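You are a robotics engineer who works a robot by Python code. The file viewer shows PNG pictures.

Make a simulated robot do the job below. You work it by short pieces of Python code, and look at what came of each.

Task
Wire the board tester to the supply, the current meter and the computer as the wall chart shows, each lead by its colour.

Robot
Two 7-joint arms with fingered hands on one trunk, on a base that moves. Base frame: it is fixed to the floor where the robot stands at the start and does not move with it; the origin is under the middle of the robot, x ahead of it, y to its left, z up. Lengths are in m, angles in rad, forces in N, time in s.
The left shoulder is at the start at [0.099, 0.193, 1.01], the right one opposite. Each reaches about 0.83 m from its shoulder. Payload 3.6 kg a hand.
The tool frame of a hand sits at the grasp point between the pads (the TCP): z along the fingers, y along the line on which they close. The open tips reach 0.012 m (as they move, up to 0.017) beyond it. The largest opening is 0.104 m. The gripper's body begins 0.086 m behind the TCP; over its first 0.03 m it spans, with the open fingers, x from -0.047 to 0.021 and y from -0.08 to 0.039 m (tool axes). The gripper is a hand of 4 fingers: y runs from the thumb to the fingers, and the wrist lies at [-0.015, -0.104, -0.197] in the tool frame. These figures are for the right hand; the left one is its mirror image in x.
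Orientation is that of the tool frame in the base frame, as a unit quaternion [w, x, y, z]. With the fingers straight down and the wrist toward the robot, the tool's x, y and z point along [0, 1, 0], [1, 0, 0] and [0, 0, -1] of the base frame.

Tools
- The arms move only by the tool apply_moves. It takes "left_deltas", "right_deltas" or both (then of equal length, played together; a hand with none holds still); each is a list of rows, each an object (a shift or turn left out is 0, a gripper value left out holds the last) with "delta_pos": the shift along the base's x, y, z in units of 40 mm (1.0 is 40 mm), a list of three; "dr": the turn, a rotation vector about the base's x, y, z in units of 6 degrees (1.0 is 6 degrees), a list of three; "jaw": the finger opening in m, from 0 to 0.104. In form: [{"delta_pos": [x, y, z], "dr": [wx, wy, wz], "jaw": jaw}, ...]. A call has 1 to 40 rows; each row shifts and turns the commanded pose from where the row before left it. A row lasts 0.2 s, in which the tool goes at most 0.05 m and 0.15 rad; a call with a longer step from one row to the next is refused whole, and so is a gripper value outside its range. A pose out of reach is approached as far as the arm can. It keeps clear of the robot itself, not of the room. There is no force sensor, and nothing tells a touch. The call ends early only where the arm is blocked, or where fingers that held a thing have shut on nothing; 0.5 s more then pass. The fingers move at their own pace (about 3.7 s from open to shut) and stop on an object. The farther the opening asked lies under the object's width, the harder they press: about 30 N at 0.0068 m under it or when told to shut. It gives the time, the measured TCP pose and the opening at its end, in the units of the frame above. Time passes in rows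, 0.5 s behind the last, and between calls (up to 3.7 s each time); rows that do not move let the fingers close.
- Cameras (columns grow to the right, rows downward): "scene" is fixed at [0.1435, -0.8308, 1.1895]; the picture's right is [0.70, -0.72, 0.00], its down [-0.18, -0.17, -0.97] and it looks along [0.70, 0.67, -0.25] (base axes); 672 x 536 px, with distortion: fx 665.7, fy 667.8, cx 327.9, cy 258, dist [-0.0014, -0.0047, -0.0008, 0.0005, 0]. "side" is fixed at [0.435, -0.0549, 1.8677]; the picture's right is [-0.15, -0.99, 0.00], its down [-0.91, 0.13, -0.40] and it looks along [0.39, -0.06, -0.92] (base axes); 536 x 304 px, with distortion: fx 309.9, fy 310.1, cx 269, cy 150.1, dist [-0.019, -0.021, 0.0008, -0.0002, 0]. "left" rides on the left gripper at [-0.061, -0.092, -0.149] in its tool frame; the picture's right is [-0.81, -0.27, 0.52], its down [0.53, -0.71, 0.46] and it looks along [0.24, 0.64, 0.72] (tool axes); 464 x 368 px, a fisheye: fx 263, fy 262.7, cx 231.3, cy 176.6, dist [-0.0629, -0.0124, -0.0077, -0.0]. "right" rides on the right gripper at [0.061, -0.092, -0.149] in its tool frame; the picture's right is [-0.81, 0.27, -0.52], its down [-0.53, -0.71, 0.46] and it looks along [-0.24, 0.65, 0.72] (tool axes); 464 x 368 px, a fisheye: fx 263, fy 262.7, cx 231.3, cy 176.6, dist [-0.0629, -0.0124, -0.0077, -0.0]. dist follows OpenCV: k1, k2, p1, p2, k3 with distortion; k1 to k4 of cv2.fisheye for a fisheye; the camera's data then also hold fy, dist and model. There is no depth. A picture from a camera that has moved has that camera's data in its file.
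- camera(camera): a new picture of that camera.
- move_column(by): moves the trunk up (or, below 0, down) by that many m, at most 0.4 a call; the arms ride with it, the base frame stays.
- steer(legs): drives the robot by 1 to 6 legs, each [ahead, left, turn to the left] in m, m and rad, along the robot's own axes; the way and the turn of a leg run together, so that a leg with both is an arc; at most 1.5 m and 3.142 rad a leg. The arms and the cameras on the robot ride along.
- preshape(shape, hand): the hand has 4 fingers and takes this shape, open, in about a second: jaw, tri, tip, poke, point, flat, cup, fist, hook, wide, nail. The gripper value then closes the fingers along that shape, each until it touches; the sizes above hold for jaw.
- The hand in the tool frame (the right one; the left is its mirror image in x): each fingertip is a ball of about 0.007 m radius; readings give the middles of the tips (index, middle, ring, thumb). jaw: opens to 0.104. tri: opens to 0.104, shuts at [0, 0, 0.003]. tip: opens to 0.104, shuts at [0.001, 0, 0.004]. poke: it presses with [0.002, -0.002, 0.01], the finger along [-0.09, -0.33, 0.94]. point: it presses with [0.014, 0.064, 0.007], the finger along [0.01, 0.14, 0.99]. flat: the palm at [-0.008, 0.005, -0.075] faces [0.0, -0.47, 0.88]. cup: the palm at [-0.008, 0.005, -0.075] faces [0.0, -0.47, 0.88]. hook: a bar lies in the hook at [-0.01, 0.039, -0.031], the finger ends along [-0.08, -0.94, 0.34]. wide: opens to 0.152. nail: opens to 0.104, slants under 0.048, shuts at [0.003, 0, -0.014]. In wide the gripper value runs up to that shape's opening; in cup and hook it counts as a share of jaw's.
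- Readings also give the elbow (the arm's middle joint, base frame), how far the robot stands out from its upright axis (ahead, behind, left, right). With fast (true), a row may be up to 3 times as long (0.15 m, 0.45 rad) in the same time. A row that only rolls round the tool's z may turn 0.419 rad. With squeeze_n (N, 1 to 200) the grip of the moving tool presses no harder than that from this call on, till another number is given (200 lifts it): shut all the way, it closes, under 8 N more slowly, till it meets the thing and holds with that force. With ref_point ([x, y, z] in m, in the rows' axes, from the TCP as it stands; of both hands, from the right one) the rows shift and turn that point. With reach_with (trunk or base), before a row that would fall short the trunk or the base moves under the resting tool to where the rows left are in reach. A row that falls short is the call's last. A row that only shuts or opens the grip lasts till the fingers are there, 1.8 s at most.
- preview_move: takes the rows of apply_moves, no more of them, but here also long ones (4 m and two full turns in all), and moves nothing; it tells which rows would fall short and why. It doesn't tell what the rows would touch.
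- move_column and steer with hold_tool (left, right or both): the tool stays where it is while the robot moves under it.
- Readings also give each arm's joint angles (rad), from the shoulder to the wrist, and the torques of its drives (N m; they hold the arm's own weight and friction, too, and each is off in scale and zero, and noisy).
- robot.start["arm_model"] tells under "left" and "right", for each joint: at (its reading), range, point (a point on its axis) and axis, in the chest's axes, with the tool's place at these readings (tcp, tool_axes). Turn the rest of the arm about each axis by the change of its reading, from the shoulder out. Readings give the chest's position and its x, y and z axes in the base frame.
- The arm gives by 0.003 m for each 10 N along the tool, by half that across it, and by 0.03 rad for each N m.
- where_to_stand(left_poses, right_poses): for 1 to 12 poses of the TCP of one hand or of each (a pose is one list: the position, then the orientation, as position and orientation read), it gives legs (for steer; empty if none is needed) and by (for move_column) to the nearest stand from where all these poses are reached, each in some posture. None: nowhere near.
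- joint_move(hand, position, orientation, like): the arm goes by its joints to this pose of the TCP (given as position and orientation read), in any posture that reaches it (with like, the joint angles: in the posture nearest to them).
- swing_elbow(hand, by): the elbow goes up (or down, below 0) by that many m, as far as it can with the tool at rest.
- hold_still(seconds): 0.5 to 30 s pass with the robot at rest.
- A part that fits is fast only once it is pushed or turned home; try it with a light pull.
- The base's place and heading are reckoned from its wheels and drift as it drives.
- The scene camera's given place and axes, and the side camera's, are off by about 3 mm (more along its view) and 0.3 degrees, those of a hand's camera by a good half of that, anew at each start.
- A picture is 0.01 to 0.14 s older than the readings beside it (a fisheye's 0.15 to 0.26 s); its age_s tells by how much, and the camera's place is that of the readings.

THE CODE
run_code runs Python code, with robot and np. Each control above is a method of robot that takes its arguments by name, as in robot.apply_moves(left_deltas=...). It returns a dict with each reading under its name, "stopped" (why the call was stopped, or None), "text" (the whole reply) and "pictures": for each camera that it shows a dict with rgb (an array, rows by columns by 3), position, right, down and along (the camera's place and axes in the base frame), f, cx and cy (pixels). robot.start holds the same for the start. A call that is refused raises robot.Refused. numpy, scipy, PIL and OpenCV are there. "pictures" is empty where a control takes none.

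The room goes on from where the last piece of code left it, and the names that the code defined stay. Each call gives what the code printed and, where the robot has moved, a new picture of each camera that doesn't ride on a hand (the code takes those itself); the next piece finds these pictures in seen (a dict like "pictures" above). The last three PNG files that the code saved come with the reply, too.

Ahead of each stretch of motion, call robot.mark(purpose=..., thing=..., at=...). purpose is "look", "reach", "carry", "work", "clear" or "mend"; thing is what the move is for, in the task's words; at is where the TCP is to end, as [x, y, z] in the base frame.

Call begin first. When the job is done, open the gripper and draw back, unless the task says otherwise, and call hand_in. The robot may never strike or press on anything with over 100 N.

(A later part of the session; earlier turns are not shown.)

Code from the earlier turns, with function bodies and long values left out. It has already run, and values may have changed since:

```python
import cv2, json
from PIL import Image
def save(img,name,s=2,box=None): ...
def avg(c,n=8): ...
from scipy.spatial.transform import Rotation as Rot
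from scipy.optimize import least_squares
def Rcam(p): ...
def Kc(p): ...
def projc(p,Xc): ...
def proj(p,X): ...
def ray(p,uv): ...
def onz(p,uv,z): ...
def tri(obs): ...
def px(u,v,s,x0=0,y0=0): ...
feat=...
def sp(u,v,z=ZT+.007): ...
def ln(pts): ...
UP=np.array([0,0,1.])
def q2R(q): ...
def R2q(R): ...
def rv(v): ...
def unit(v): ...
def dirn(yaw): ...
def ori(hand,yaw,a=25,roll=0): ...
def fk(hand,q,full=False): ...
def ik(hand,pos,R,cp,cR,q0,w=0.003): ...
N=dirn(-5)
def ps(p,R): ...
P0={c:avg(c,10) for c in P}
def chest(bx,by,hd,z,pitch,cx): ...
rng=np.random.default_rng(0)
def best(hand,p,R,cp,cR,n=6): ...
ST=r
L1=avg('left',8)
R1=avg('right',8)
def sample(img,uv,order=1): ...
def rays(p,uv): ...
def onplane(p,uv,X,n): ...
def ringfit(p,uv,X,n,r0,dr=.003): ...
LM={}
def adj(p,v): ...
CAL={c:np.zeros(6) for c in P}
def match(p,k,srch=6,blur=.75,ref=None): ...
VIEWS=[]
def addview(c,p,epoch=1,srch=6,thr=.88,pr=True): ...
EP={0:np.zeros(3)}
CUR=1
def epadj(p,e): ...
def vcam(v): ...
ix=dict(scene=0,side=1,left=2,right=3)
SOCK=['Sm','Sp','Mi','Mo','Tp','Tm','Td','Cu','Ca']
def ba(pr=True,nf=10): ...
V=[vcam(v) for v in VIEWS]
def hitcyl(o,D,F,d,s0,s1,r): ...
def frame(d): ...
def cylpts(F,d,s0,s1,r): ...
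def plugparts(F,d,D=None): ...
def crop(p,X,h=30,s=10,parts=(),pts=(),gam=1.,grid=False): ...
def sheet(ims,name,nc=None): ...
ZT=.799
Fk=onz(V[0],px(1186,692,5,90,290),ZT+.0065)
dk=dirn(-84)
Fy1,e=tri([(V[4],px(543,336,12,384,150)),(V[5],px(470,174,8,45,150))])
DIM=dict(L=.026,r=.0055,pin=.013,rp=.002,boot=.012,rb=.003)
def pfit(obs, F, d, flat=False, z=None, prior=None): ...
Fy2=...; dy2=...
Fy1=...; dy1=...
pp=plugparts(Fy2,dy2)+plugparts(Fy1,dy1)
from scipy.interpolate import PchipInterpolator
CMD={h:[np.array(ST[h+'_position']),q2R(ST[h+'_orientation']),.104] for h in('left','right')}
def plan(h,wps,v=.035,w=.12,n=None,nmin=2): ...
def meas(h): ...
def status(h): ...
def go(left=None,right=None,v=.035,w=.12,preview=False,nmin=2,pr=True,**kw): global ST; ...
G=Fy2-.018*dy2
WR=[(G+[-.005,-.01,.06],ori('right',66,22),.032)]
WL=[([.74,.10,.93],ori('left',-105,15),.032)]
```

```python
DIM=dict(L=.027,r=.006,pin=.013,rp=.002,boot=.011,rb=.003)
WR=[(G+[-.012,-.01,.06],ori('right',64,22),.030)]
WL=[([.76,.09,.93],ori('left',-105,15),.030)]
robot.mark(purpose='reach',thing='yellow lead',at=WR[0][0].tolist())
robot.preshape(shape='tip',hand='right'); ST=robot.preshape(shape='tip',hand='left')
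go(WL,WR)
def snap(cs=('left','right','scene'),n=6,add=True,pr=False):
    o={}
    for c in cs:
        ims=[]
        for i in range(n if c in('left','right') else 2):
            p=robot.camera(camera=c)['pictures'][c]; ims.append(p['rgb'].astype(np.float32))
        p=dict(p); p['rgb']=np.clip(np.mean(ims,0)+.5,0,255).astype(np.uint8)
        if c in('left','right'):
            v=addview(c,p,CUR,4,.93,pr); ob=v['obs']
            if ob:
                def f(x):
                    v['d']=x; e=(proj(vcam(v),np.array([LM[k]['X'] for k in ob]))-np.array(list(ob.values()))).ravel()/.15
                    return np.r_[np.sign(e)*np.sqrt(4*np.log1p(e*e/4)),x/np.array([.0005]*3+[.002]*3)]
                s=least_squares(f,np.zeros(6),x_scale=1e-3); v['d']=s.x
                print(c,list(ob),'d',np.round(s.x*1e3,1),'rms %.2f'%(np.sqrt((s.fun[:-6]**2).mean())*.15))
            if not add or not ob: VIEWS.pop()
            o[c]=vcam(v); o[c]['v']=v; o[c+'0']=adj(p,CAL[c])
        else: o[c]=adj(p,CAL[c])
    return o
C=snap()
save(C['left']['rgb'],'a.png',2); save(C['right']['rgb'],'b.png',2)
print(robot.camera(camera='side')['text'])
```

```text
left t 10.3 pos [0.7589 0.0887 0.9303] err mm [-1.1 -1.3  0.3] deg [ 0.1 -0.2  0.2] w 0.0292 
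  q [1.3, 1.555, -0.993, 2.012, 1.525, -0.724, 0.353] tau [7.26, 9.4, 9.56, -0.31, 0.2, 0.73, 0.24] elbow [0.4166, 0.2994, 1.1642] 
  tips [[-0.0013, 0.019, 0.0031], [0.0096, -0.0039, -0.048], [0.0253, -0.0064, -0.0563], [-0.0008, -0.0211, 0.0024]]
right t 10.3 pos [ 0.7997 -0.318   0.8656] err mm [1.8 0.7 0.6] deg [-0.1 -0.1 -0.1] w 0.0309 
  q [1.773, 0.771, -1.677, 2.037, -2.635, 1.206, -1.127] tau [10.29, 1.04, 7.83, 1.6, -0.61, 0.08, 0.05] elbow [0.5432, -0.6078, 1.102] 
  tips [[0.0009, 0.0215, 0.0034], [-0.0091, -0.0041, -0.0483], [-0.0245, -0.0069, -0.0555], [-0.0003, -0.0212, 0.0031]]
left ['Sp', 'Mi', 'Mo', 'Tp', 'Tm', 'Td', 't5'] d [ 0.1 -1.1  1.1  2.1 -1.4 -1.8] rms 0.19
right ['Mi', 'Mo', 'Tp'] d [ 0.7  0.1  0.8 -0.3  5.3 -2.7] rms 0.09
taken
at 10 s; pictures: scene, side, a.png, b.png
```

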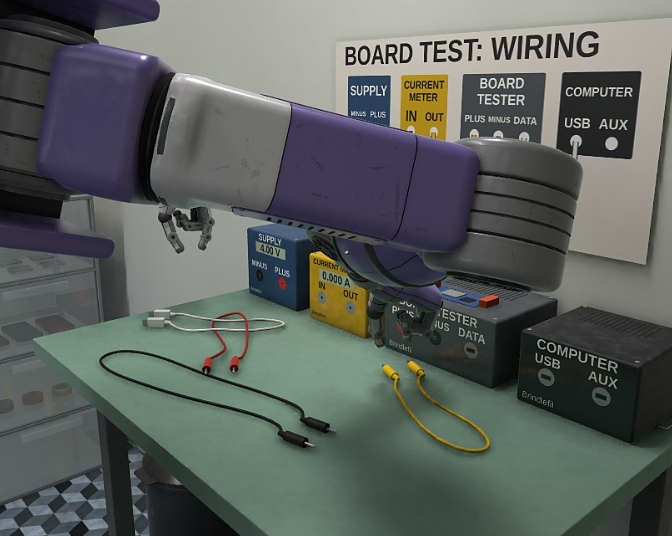

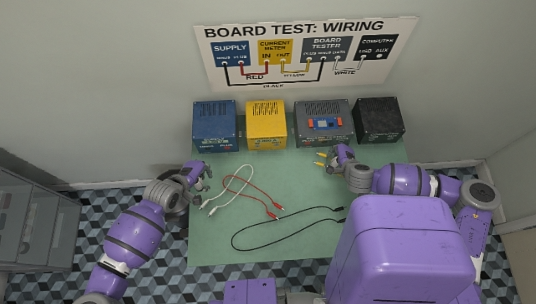

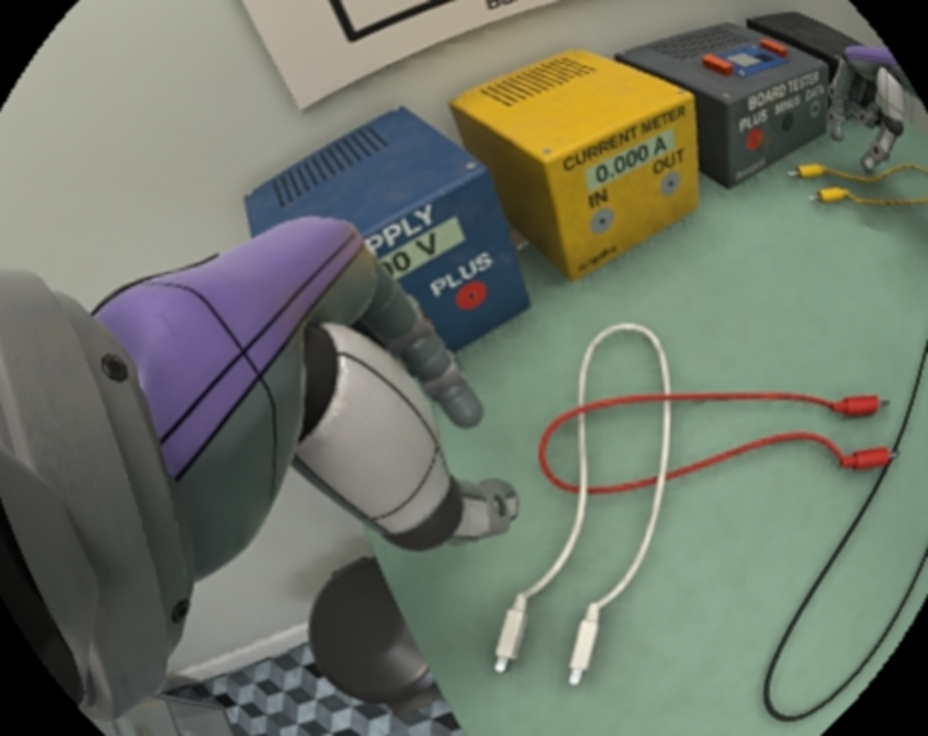

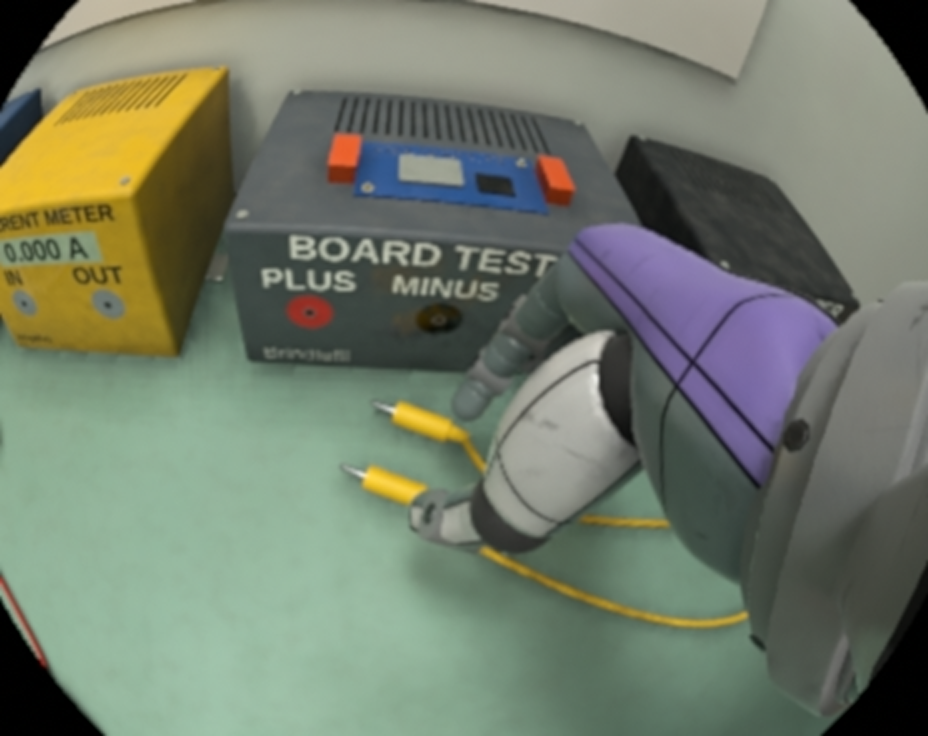

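```python
ba()
def refresh():
    for c in('left','right'):
        if c in C: v=C[c]['v']; C[c]=vcam(v); C[c]['v']=v; C[c+'0']=adj(v['p'],CAL[c]); print(c,np.round(v['d']*1e3,1))
    for c in('scene','side'):
        if c in C: q=adj(P0[c],CAL[c]); q['rgb']=C[c]['rgb']; C[c]=q
refresh(); V=[vcam(v) for v in VIEWS]
print(ST['robot x, y, heading'],ST['chest position'])
def ball(X,r=.007):
    g=rng.normal(size=(300,3)); return X+r*g/np.linalg.norm(g,axis=1)[:,None]
def tips(h):
    p,R=meas(h); t=np.array(ST[h+'_fingertips']); return p+t[[0,3]]@R.T
pp=plugparts(Fy2,dy2)+plugparts(Fy1,dy1)
sheet([crop(C['right'],(Fy1+Fy2)/2-.02*dy1,55,9,pp+[ball(t) for t in tips('right')])],'a.png')
sheet([crop(C['left'],np.array([272,322]),35,9),crop(C['right'],LM['Tp']['X'],20,16),crop(C['left'],tips('right')[0],35,9,[ball(t) for t in tips('right')]),crop(C['scene'],tips('left')[0],35,9,[ball(t) for t in tips('left')])],'b.png',2)
```

```text
rms [0.04, 0.05, 0.05, 0.06, 0.04, 0.08, 0.07, 0.04]
left [-0.0019  0.0003  0.0004 -0.0038  0.0027 -0.0021]
right [ 0.     -0.0003  0.0007  0.0014  0.0007 -0.003 ]
Sm[0.9158 0.0963 0.8427] Sp[0.9099 0.0265 0.8427] Mi[ 0.9009 -0.0832  0.8429] Mo[ 0.8949 -0.1531  0.843 ] Tp[ 0.8852 -0.2657  0.8428] Tm[ 0.8803 -0.3275  0.8427] Td[ 0.875  -0.3893  0.8427] Cu[ 0.8657 -0.5018  0.8427] Ca[ 0.86   -0.5717  0.8426]
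left [ 0.  -0.6  0.8  0.9  0.1 -1.5]
right [ 0.   0.3  0.4 -0.7  1.8 -2.7]
[0.2696, -0.1935, -0.083] [0.3245, -0.1966, 1.1814]
at 10 s; pictures: a.png, b.png
```

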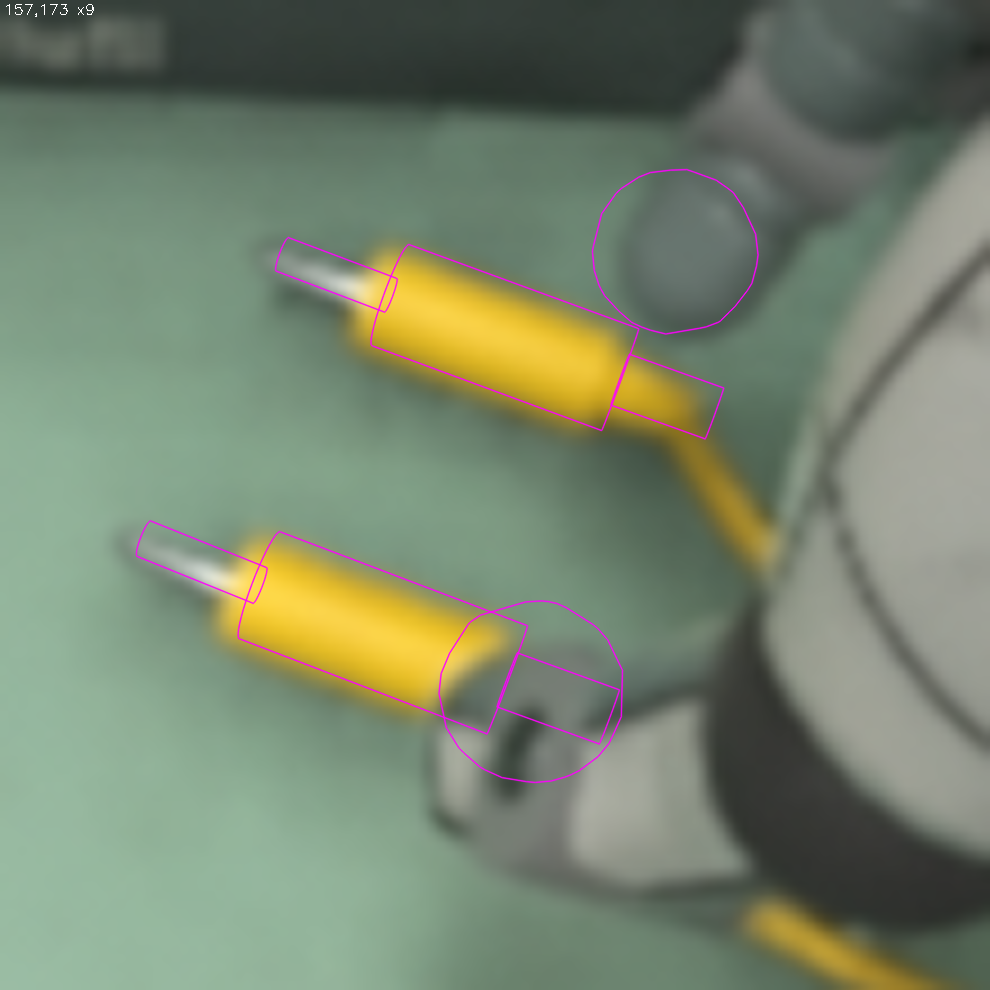

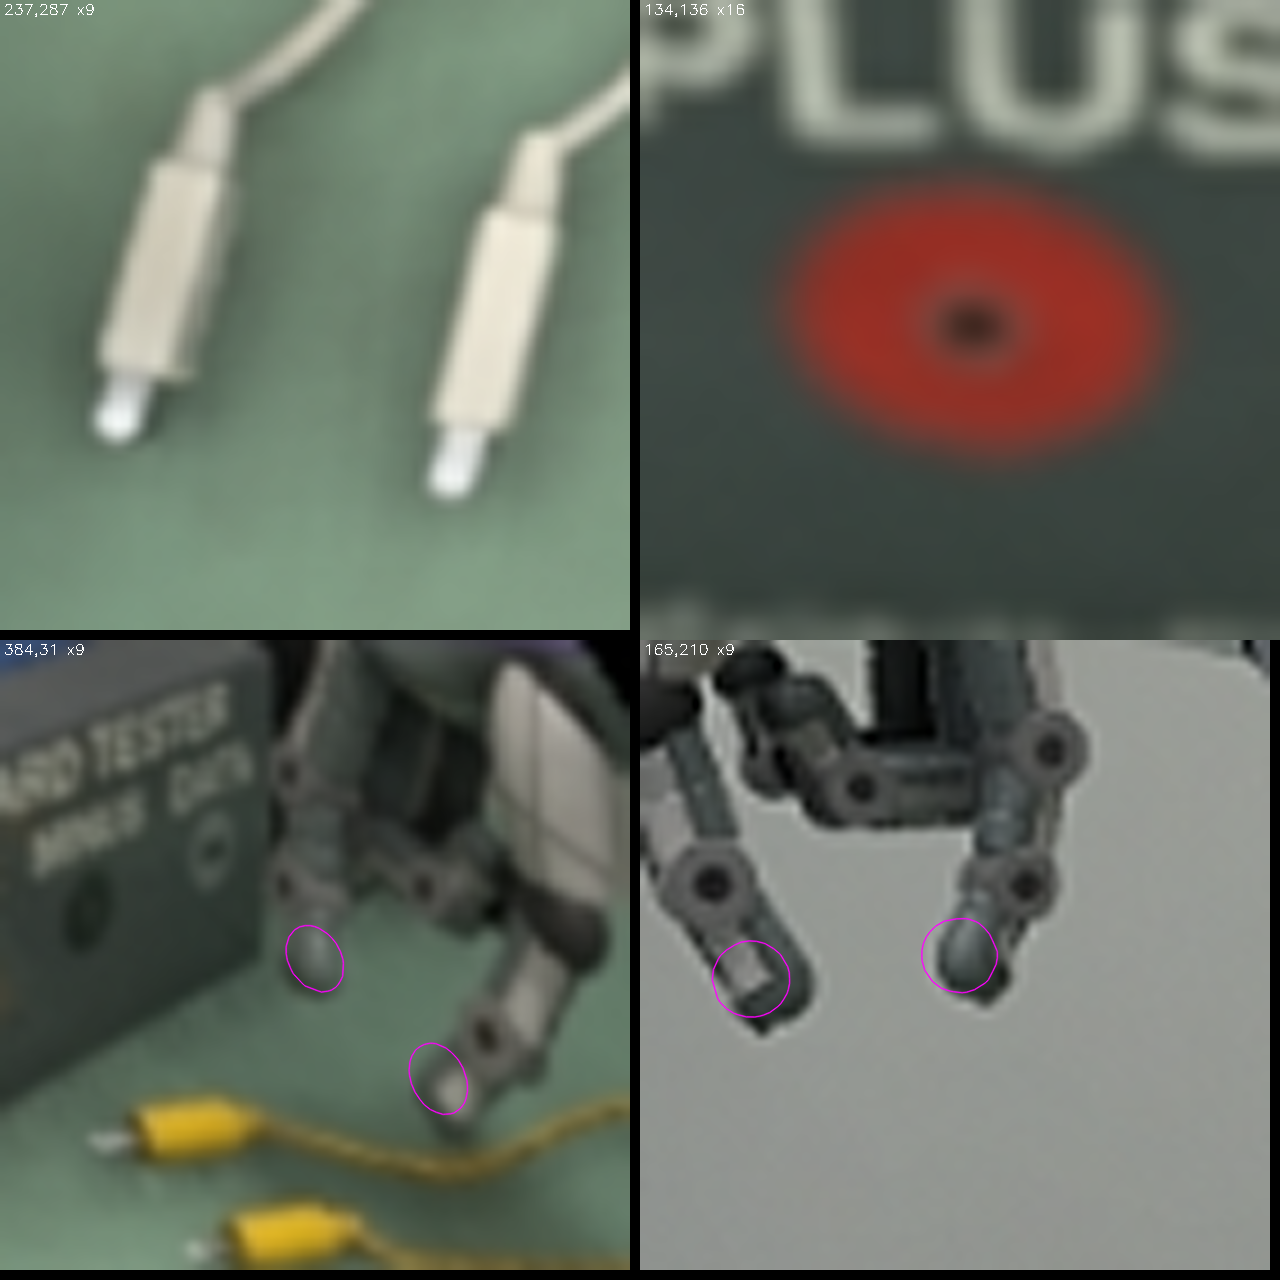

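```python
def tool(h):
    p,R=meas(h); a,b=C[h],C[h+'0']; D=Rcam(a)@Rcam(b).T
    return a['position']+D@(p-b['position']), D@R
Cr=C['right']
Fy2,dy2=pfit([(V[0],px(272,458,12,372,338),-.027),(V[0],px(130,326,12,372,338),.013),(Cr,px(235,580,9,157,173),0),(Cr,px(122,541,9,157,173),.013),(Cr,px(430,657,9,157,173),None),(V[4],px(603,562,12,384,150),0)],Fy2,dirn(66),True)
Fy1,dy1=pfit([(V[0],px(578,412,12,372,338),-.027),(V[0],px(430,283,12,372,338),.013),(Cr,px(368,292,9,157,173),0),(Cr,px(262,255,9,157,173),.013),(Cr,px(610,380,9,157,173),-.027),(V[4],px(543,336,12,384,150),0)],Fy1,dirn(66),True)
for h in('left','right'):
    p,R=tool(h); print(h,(p-CMD[h][0])*1e3,np.degrees(Rot.from_matrix(R@CMD[h][1].T).as_rotvec()))
    CMD[h][0]=CMD[h][0]+.8*(p-CMD[h][0])
B=np.array([0,0,.0033])
def yawof(d): return np.degrees(np.arctan2(d[1],d[0]))
Rg=ori('right',yawof(dy2),22); G=Fy2-.0165*dy2; G[2]=.8068; Tg=G-Rg@B
robot.mark(purpose='reach',thing='yellow lead',at=Tg.tolist())
go(right=[(Tg+[0,0,.02],Rg,.026),(Tg,Rg,.026)],v=.02)
C=snap(); print(tool('right')[0]-CMD['right'][0])
def look(h,X,parts=(),pts=(),name='a.png',hs=(40,25,25),gam=1.):
    o='left' if h=='right' else 'right'; ims=[crop(C[h],X,hs[0],960//(2*hs[0]),parts,pts,gam)]
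    b=[crop(C[c],X,k,480//(2*k)+(480%(2*k)>0),parts,pts,gam)[:480,:480] for c,k in((o,hs[1]),('scene',hs[2])) if c in C]
    while len(b)<2: b.append(np.zeros((480,480,3),np.uint8))
    b=np.vstack(b); a=np.zeros((960,960,3),np.uint8); a[:ims[0].shape[0],:ims[0].shape[1]]=ims[0]
    Image.fromarray(np.hstack([a,b])).save(name)
look('right',G,plugparts(Fy2,dy2),[G],hs=(40,24,24))
```

```text
F [ 0.8187 -0.2904  0.8041] yaw 63.8 pitch -0.0 res [-0.   0.1 -0.3 -0.1  0.2  0.4 -0.  -0.3  0.1 -0.4 -0.1 -0.   0.   0.  -0.  -0.  -0. ]
F [ 0.8533 -0.3081  0.8043] yaw 63.7 pitch -0.0 res [ 0.2 -0.1 -0.3 -0.3  0.6  0.4  0.4  0.  -0.8 -0.1 -0.4 -0.2 -0.   0.   0.  -0.  -0.  -0. ]
left [-0.2141 -1.9054  0.0641] [-0.0134 -0.183   0.2364]
right [1.6294 0.117  0.0845] [-0.2675  0.0089 -0.0259]
right t 12.0 pos [ 0.8096 -0.3059  0.8132] err mm [-1.3  0.4  3.3] deg [-0.1 -0.2 -0. ] w 0.0282 
  q [1.674, 0.689, -1.705, 1.894, -2.745, 1.129, -1.091] tau [9.23, 1.56, 5.66, 1.18, -0.22, 0.01, -0.13] elbow [0.5517, -0.585, 1.0694] 
  tips [[0.0009, 0.0192, 0.0043], [-0.0083, -0.0039, -0.0467], [-0.0254, -0.0069, -0.0549], [-0.0003, -0.0208, 0.0022]]
left ['Sp', 'Mi', 'Mo', 'Tp', 'Tm', 'Td', 't5'] d [-0.3 -0.3  0.5  0.4 -0.1 -1.5] rms 0.09
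right ['Mo', 'Tp'] d [-0.  -0.9  0.1  2.5  0.3  2.2] rms 0.28
[-0.0001  0.0003  0.0041]
at 12 s; pictures: scene, side, a.png
```

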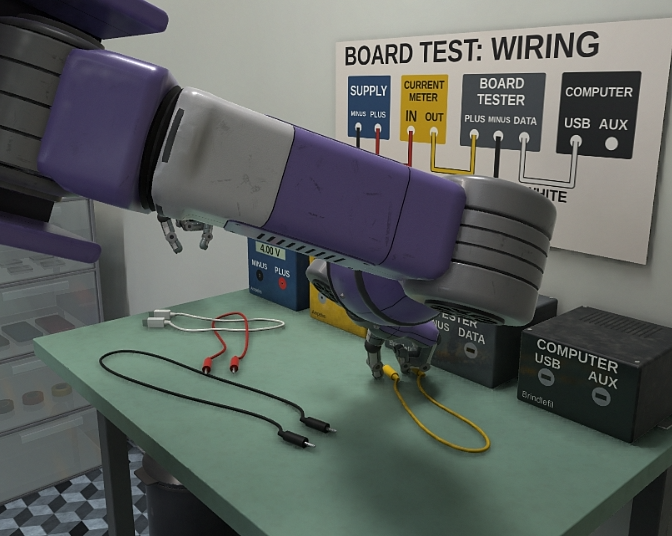

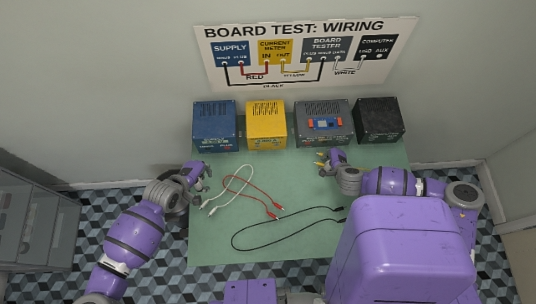

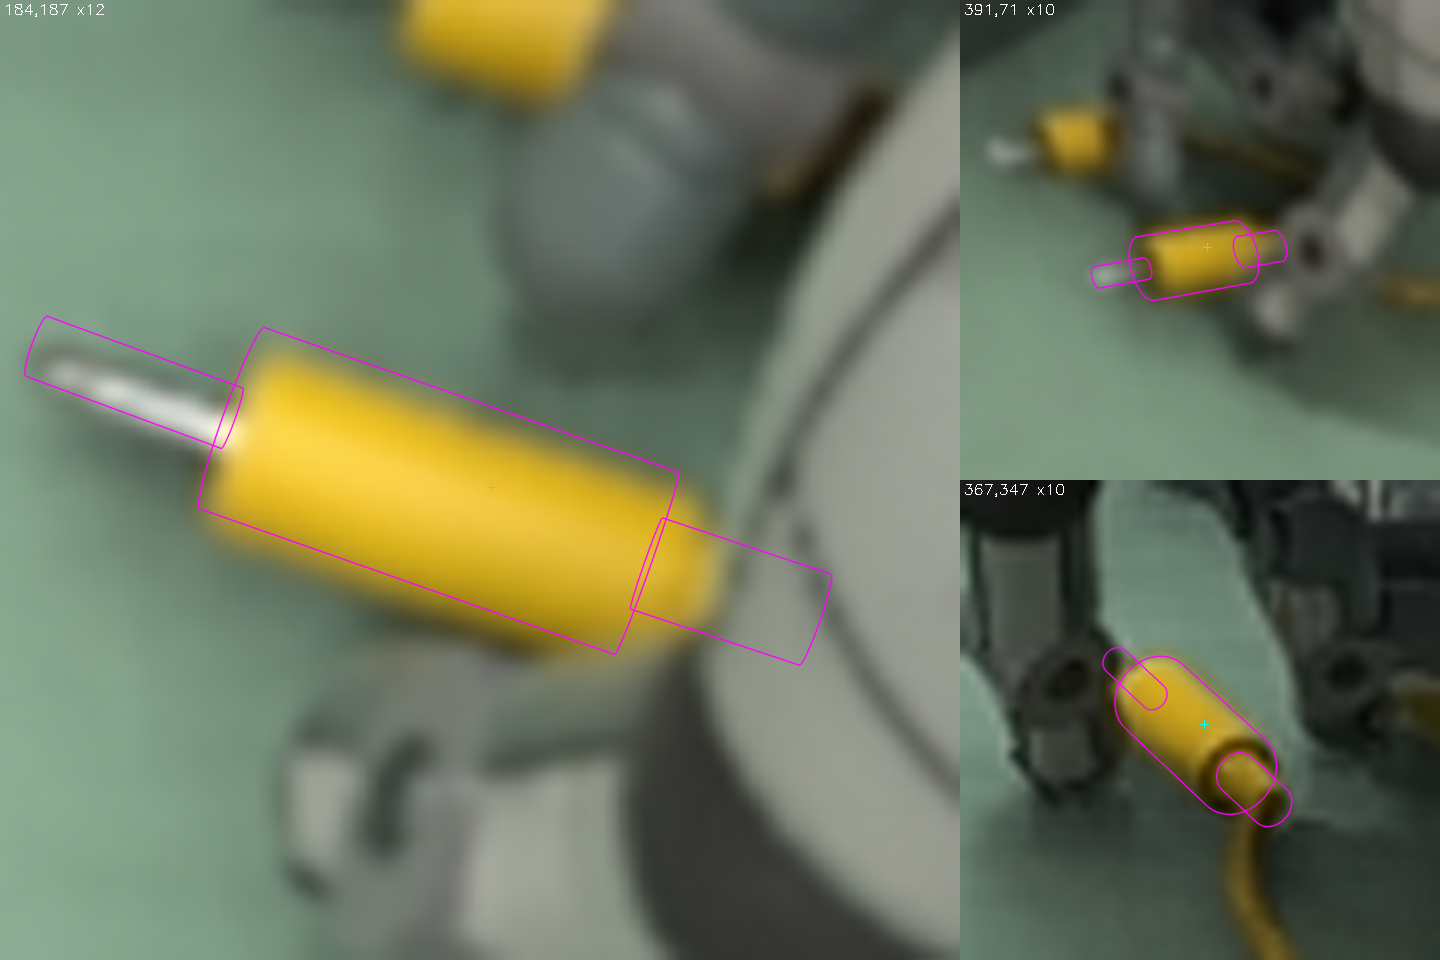

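```python
def grip(h,jaw,sq=None,dp=(0,0,0),wait=1):
    global ST
    kw={} if sq is None else dict(squeeze_n=sq)
    rows=([dict(delta_pos=(np.array(dp)/.04).tolist())] if np.any(dp) else [])+[dict(jaw=jaw)]+[{}]*wait
    ST=robot.apply_moves(**{h+'_deltas':rows},**kw); CMD[h][0]=CMD[h][0]+dp; CMD[h][2]=jaw; print(ST['stopped']); status(h)
robot.mark(purpose='reach',thing='yellow lead',at=(Tg+[0,0,.0025]).tolist())
grip('right',0,20,np.array([-.0008,0,.0025]))
C=snap(add=False)
look('right',G,plugparts(Fy2,dy2),[G],hs=(40,24,24))
```

```text
None
right t 14.1 pos [ 0.8086 -0.3061  0.8129] err mm [-1.5  0.2  0.5] deg [-0.1 -0.1  0.1] w 0.0074 
  q [1.674, 0.689, -1.703, 1.901, -2.744, 1.138, -1.091] tau [10.3, 2.04, 6.5, 1.36, -0.45, 0.13, -0.06] elbow [0.5517, -0.585, 1.0694] 
  tips [[0.0009, 0.0091, 0.003], [-0.0085, -0.0031, -0.0542], [-0.0245, -0.0068, -0.0623], [-0.0004, -0.01, 0.0019]]
left ['Sp', 'Mi', 'Mo', 'Tp', 'Tm', 'Td', 't5'] d [-0.3 -0.3  0.2  0.9  0.3 -1.5] rms 0.07
right ['Mo', 'Tp'] d [-0.5 -0.5  0.2  1.  -0.9  2. ] rms 0.23
at 14 s; pictures: scene, side, a.png
```

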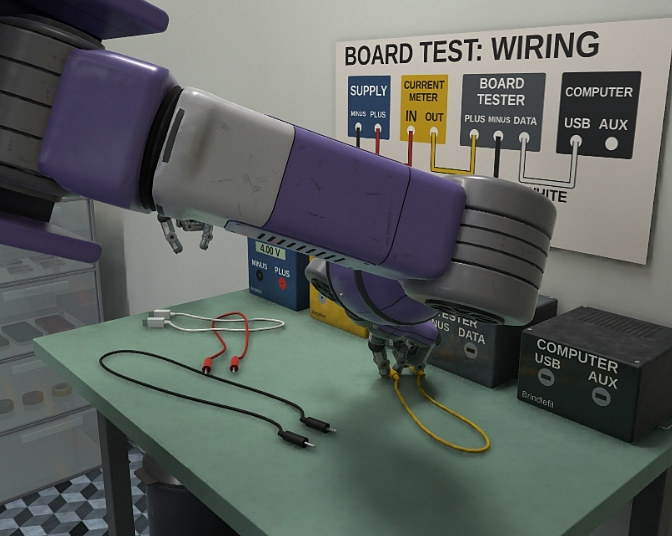

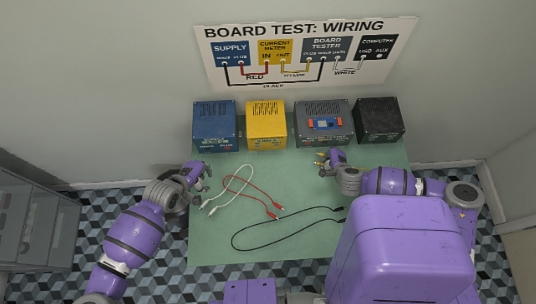

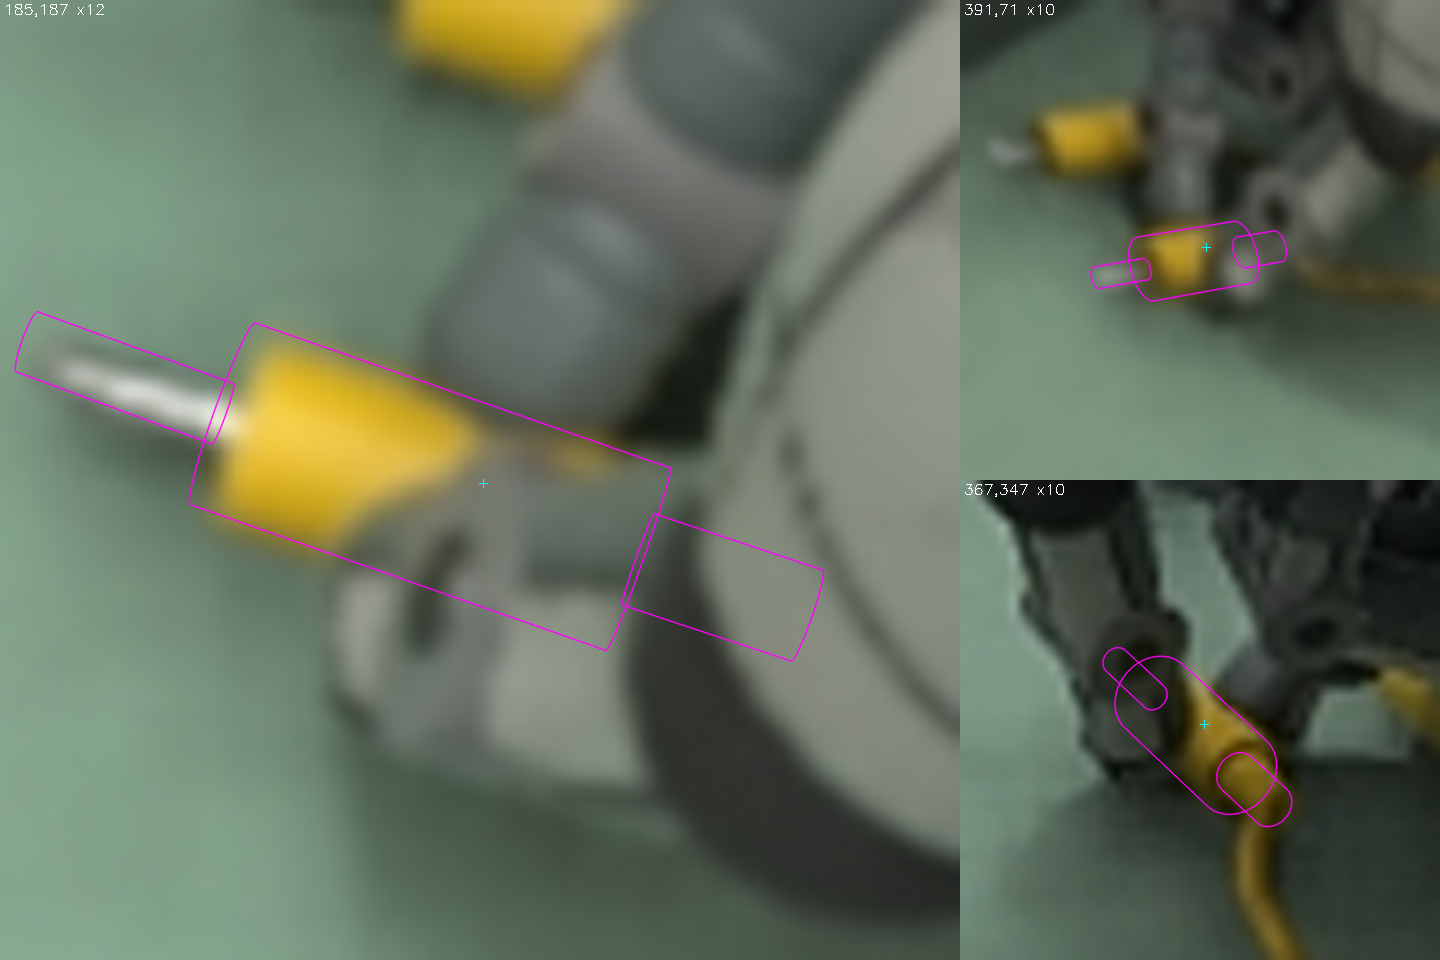

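```python
Cg=C
robot.mark(purpose='carry',thing='yellow lead',at=(LM['Mo']['X']-.045*N).tolist())
go(right=[(CMD['right'][0]+[0,0,.03],)],v=.01)
C=snap()
D=tool('right')[0]; Csave=C; 
dd=np.array([0,0,.0295])
look('right',G+dd,plugparts(Fy2+dd,dy2),[G+dd],hs=(40,24,24))
```

```text
right t 15.5 pos [ 0.8071 -0.3057  0.841 ] err mm [-3.   0.6 -1.4] deg [-0.3 -0.   0.1] w 0.0 
  q [1.737, 0.709, -1.698, 1.957, -2.681, 1.178, -1.103] tau [11.01, 1.42, 7.72, 1.6, -0.47, 0.02, -0.05] elbow [0.551, -0.5913, 1.0908] 
  tips [[0.0018, 0.005, 0.0043], [-0.0095, -0.0044, -0.0482], [-0.0249, -0.0071, -0.0565], [0.0014, -0.0055, 0.0036]]
t: 15.5
left_position: [0.759, 0.0889, 0.9308]
left_orientation: [0.08, 0.786, 0.605, -0.102]
left_grip_width: 0.0313
left_shape: tip
left_fingertips: [[-0.0006, 0.022, 0.004], [0.0091, -0.004, -0.0473], [0.0253, -0.0062, -0.0544], [0.0001, -0.0228, 0.0028]]
left_joint angles: [1.299, 1.555, -0.993, 2.012, 1.527, -0.723, 0.351]
left_joint torques: [7.98, 8.64, 9.49, -0.42, 0.12, 0.65, 0.21]
left_e
Traceback (most recent call last):
  File "code16", line 4, in <module>
    go(right=[(CMD['right'][0]+[0,0,.03],)],v=.01)
    ~~^^^^^^^^^^^^^^^^^^^^^^^^^^^^^^^^^^^^^^^^^^^^
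  File "code11", line 68, in go
    print(ST['text'][:400]); raise RuntimeError('stopped: %s'%ST['stopped'])
                             ^^^^^^^^^^^^^^^^^^^^^^^^^^^^^^^^^^^^^^^^^^^^^^^
RuntimeError: stopped: stopped in row 6 (right hand): the held thing left the tool; the commanded pose is now the measured one
at 16 s; pictures: scene, side
```

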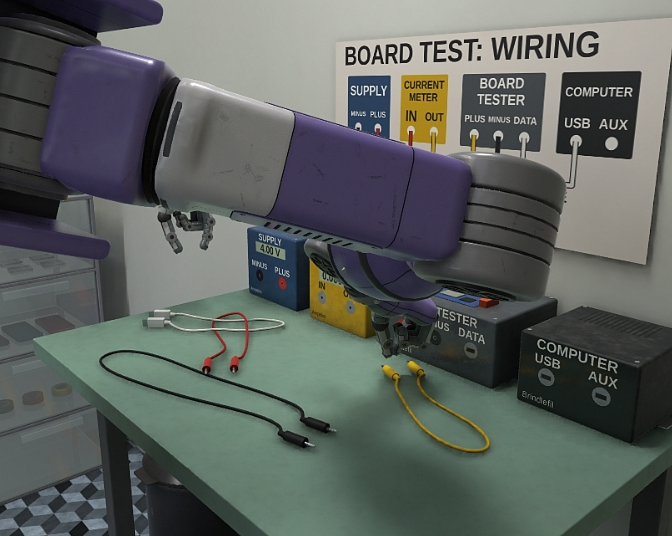

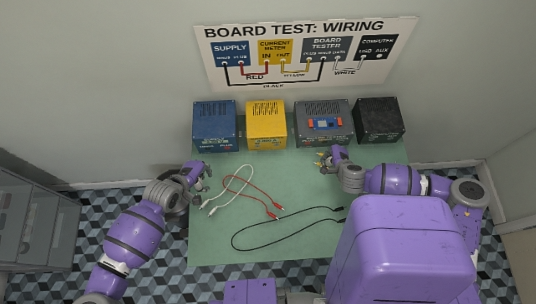

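```python
robot.mark(purpose='mend',thing='yellow lead',at=[.809,-.305,.80])
ST=robot.preshape(shape='nail',hand='right'); CMD['right'][2]=.104; status('right')
go(right=[(G+[0,0,.022],ori('right',64,10),.024)],nmin=8); grip('right',.024,wait=0)
C=snap()
look('right',tips('right').mean(0),[ball(t) for t in tips('right')]+plugparts(Fy2,dy2),hs=(48,30,30),gam=.7)
```

```text
right t 16.4 pos [ 0.8072 -0.3057  0.8409] err mm [ 0.1  0.  -0.1] deg [0. 0. 0.] w 0.0951 
  q [1.737, 0.709, -1.698, 1.957, -2.681, 1.178, -1.103] tau [10.69, 0.85, 7.56, 1.49, -0.52, 0.0, 0.01] elbow [0.551, -0.5913, 1.0908] 
  tips [[-0.0003, 0.0509, 0.0051], [-0.0082, -0.0035, -0.0478], [-0.0251, -0.0076, -0.0546], [-0.0003, -0.0557, 0.0025]]
right t 18.7 pos [ 0.8102 -0.3052  0.8297] err mm [-1.2 -0.   0.9] deg [-0.1 -0.2 -0. ] w 0.03 
  q [1.789, 0.578, -1.735, 1.852, -2.564, 1.333, -1.218] tau [11.62, 0.72, 7.46, 1.34, -0.58, 0.09, 0.01] elbow [0.5792, -0.5566, 1.0942] 
  tips [[0.0019, 0.0198, -0.0136], [-0.0079, -0.0038, -0.0475], [-0.0251, -0.0076, -0.0546], [0.0019, -0.0242, -0.0148]]
None
right t 19.3 pos [ 0.8102 -0.3052  0.8297] err mm [-1.2 -0.   0.9] deg [-0.1 -0.2 -0. ] w 0.0221 
  q [1.789, 0.578, -1.735, 1.852, -2.564, 1.332, -1.218] tau [11.33, 0.95, 7.45, 1.17, -0.52, 0.1, 0.01] elbow [0.5792, -0.5566, 1.0942] 
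  tips [[0.0032, 0.0172, -0.0143], [-0.0091, -0.0043, -0.047], [-0.0244, -0.007, -0.056], [0.002, -0.0187, -0.0148]]
left ['Sp', 'Mi', 'Mo', 'Tp', 'Tm', 't5'] d [ 0.2  0.1  0.1 -0.9 -0.   0.2] rms 0.07
right ['Mo', 'Tp'] d [ 0.  -1.1  0.3  2.7  0.7  2.1] rms 0.27
at 19 s; pictures: scene, side, a.png
```

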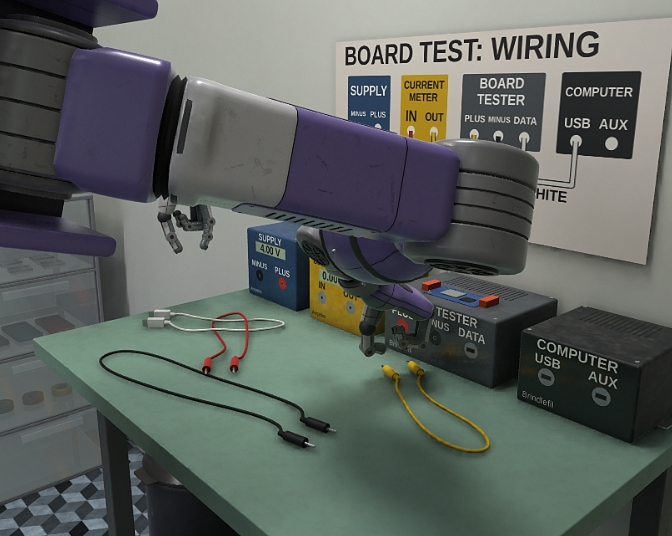

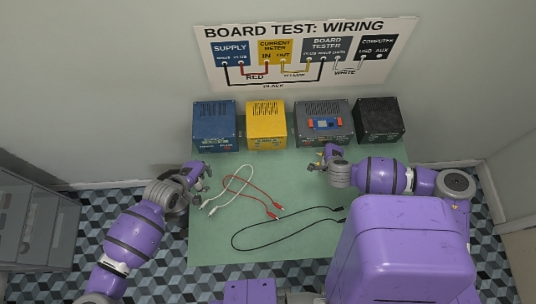

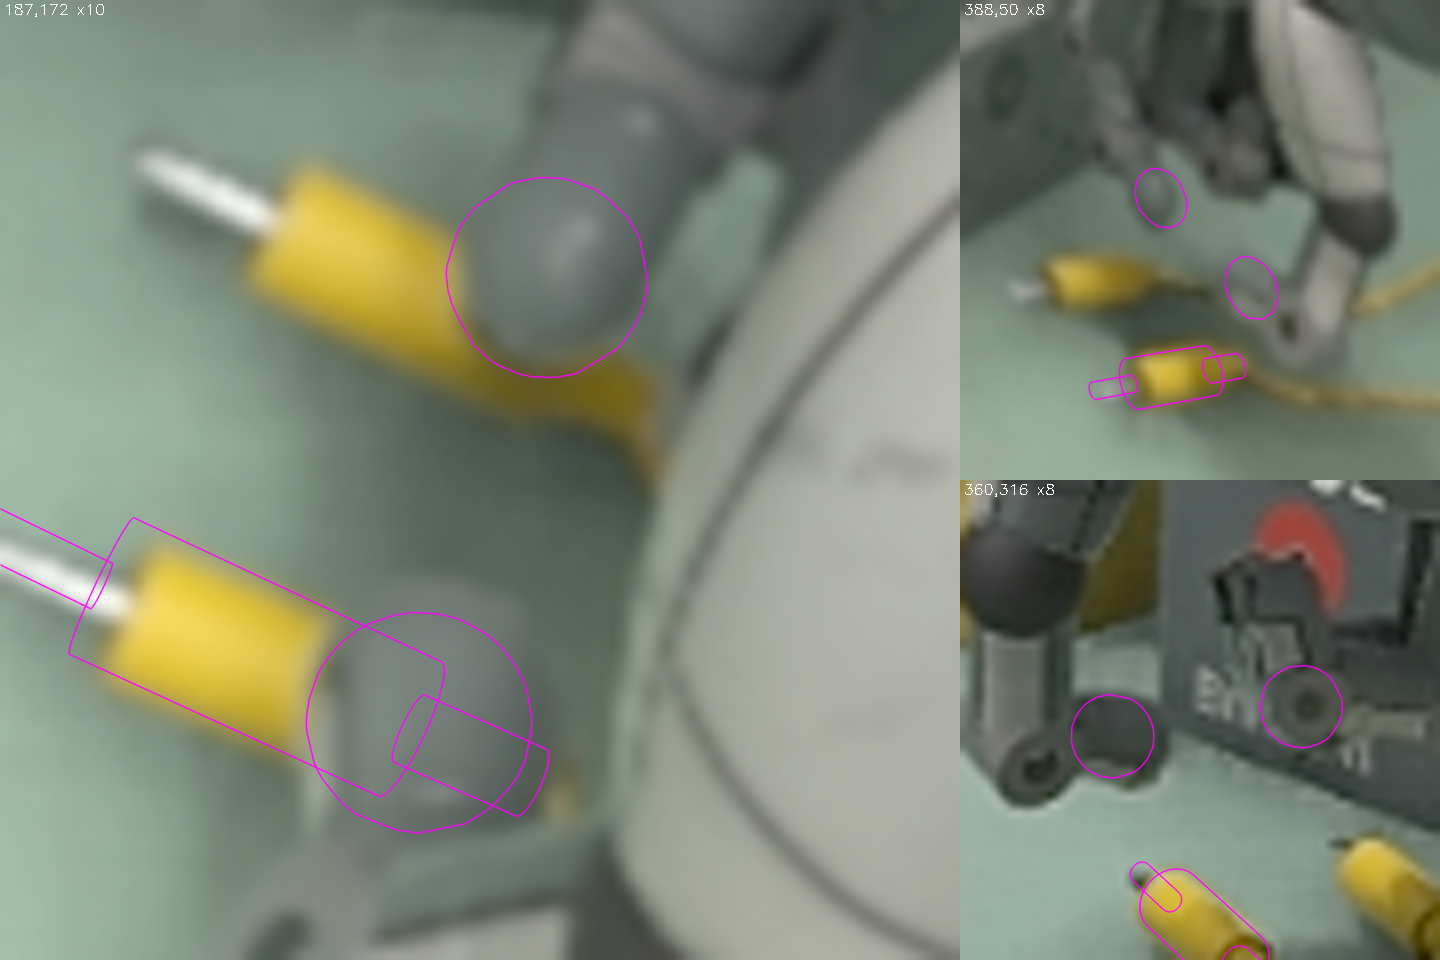

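```python
ba(); refresh(); V=[vcam(v) for v in VIEWS]
for v in VIEWS[2:]: print(v['c'],np.round(v['d']*1e3,1),{k:np.round(proj(vcam(v),LM[k]['X'])-v['obs'][k],2).tolist() for k in v['obs']} if len(v['obs'])<4 else '')
sheet([crop(C['left'],tips('right').mean(0),32,11,gam=.6),crop(C['scene'],tips('right').mean(0)+[.01,0,0],40,9,gam=.5)],'a.png')
save(C['right']['rgb'],'b.png',2.5)
```

```text
rms [0.04, 0.05, 0.06, 0.06, 0.04, 0.08, 0.06, 0.05, 0.07, 0.16, 0.07, 0.03]
left [-0.0015  0.0005  0.0003 -0.0045  0.0038 -0.0023]
right [-0.001  -0.0013  0.0008 -0.0003 -0.0005 -0.003 ]
Sm[0.9135 0.0958 0.8438] Sp[0.9077 0.0262 0.8438] Mi[ 0.8988 -0.0829  0.844 ] Mo[ 0.8927 -0.1525  0.8441] Tp[ 0.8832 -0.2647  0.844 ] Tm[ 0.8783 -0.3262  0.8438] Td[ 0.873  -0.3878  0.8439] Cu[ 0.8638 -0.4998  0.8438] Ca[ 0.8581 -0.5694  0.8437]
left [ 0.3  0.1 -0.1 -0.3  0.3  0.3]
right [-0.3 -0.4  0.2  0.6 -0.7  1.4]
left [ 0.1  0.2 -0.  -1.5  1.1  0.8] 
right [ 0.1 -0.1  0.2 -0.1 -0.5  1.3] 
left [-0.4  0.6 -0.8 -2.5 -0.5  0.7] 
right [-0.1 -0.1 -0.8  1.5 -1.2 -0.7] 
left [ 0.2 -0.6  0.6  1.4  0.4 -1.4] 
right [ 0.5  1.  -0.3 -2.9  0.7 -4.3] {'Mi': [-0.02, 0.06], 'Mo': [-0.07, 0.03], 'Tp': [0.09, -0.02]}
left [-0.2 -0.4  0.4  0.9  0.4 -1.4] 
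right [-0.2 -0.5  0.7  0.8  1.4  1. ] {'Mo': [0.31, -0.01], 'Tp': [-0.08, -0.01]}
left [ 0.3  0.1 -0.1 -0.3  0.3  0.3] 
right [-0.3 -0.4  0.2  0.6 -0.7  1.4] {'Mo': [0.04, -0.03], 'Tp': [-0.04, 0.01]}
at 19 s; pictures: a.png, b.png
```

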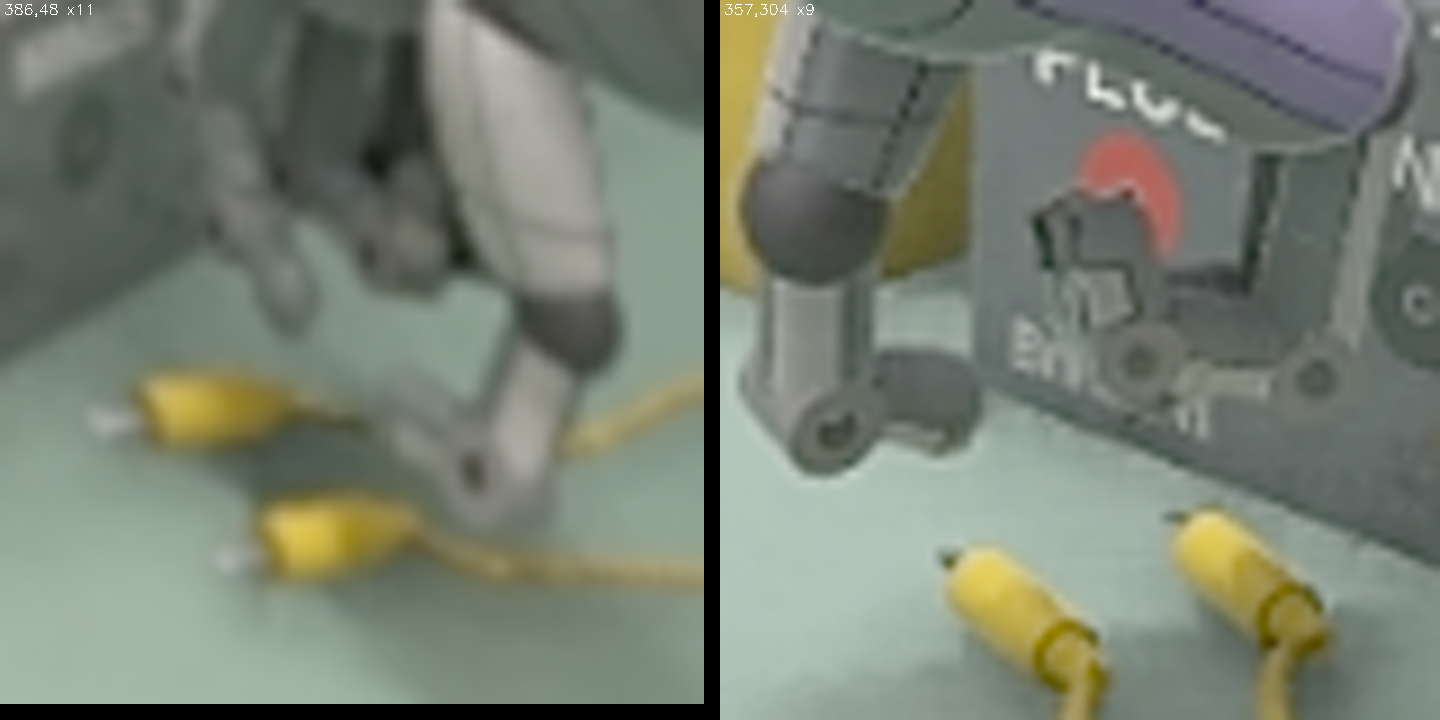

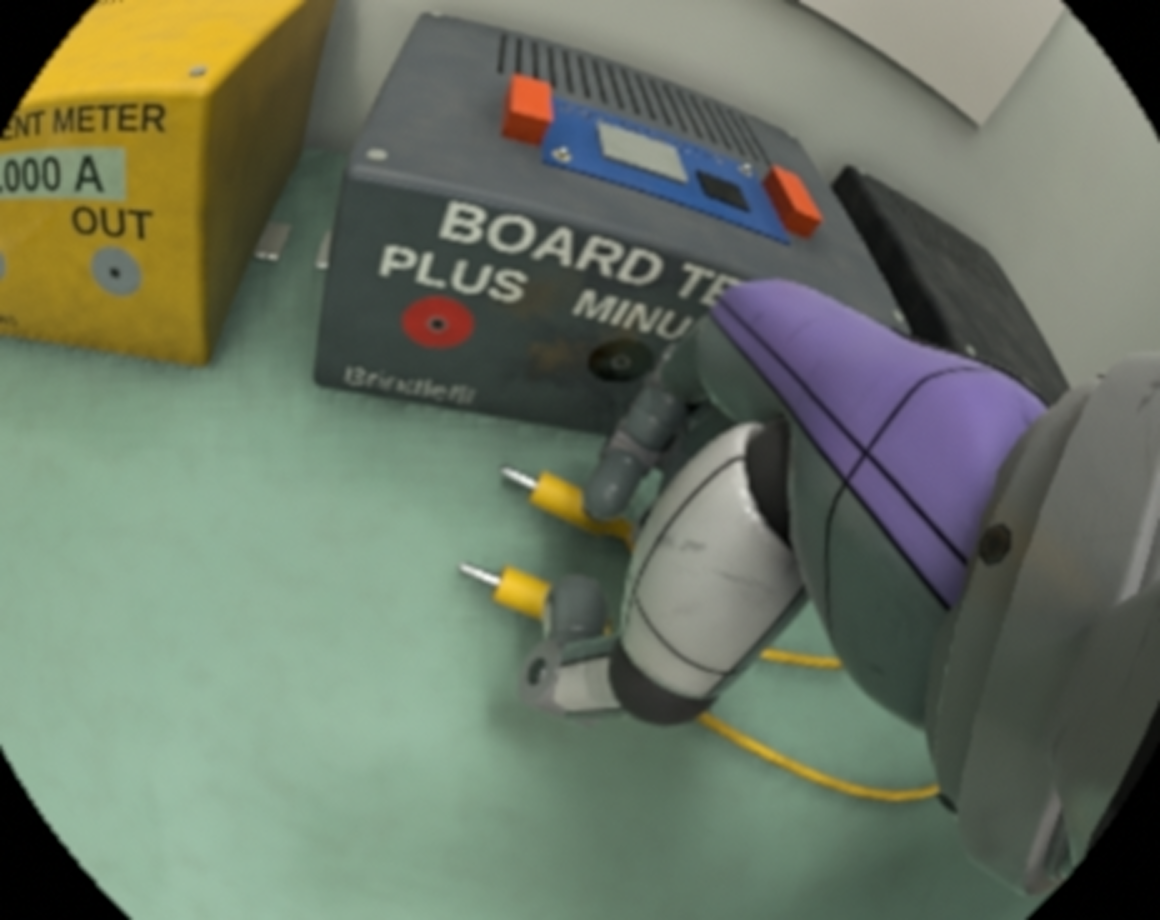

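```python
Cr=C['right']; Cs=C['scene']
DIM['L']=.028
Fy2,dy2=pfit([(Cs,px(1067-720,652,9,357,304),-.028),(Cs,px(946-720,558,9,357,304),.013),(Cr,px(128,605,10,187,172),0),(Cr,px(458,567,2.5),.013),(C['left'],px(268,545,11,386,48),0)],Fy2,dirn(66),True)
print(tool('right')[0]-CMD['right'][0])
CMD['right'][0]+=np.array([-.0008,0,.0007])
B=np.array([.0025,-.0007,-.0145])
Rg=ori('right',yawof(dy2),10); G=Fy2-.017*dy2; G[2]=.807; Tg=G-Rg@B; print(Tg)
go(right=[(Tg+[0,0,.015],Rg),(Tg,Rg)],v=.015)
C=snap(add=False); print(tool('right')[0]-CMD['right'][0])
look('right',G,plugparts(Fy2,dy2),[G],hs=(48,24,24),gam=.7)
```

```text
F [ 0.8156 -0.2897  0.8056] yaw 67.7 pitch -0.0 res [ 0.4  0.3 -0.4 -0.6 -0.3  0.4  0.5 -0.4 -0.1  0.6 -0.  -0.   0.   0.   0.  -0. ]
[-0.0006  0.0004  0.0009]
[ 0.8098 -0.3057  0.7923]
right t 21.0 pos [ 0.8122 -0.3057  0.7985] err mm [ 2.4 -0.   6.2] deg [-0.2 -1.2 -0.1] w 0.0243 
  q [1.737, 0.579, -1.77, 1.801, -2.651, 1.232, -1.239] tau [6.65, 0.74, 1.75, 0.7, 0.83, 0.11, -0.08] elbow [0.5734, -0.5576, 1.08] 
  tips [[0.0029, 0.0184, -0.0145], [-0.0091, -0.0043, -0.047], [-0.0247, -0.0071, -0.0548], [0.0023, -0.0204, -0.0149]]
left ['Sp', 'Mi', 'Mo', 'Tp', 'Tm', 'Ca', 't5'] d [-0.2 -0.1 -0.  -0.6 -2.5  0.6] rms 0.06
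right ['Mo', 'Tp'] d [-0.6  0.1  0.8 -1.8 -0.7  1.3] rms 0.12
[0.0025 0.0004 0.0051]
at 21 s; pictures: scene, side, a.png
```

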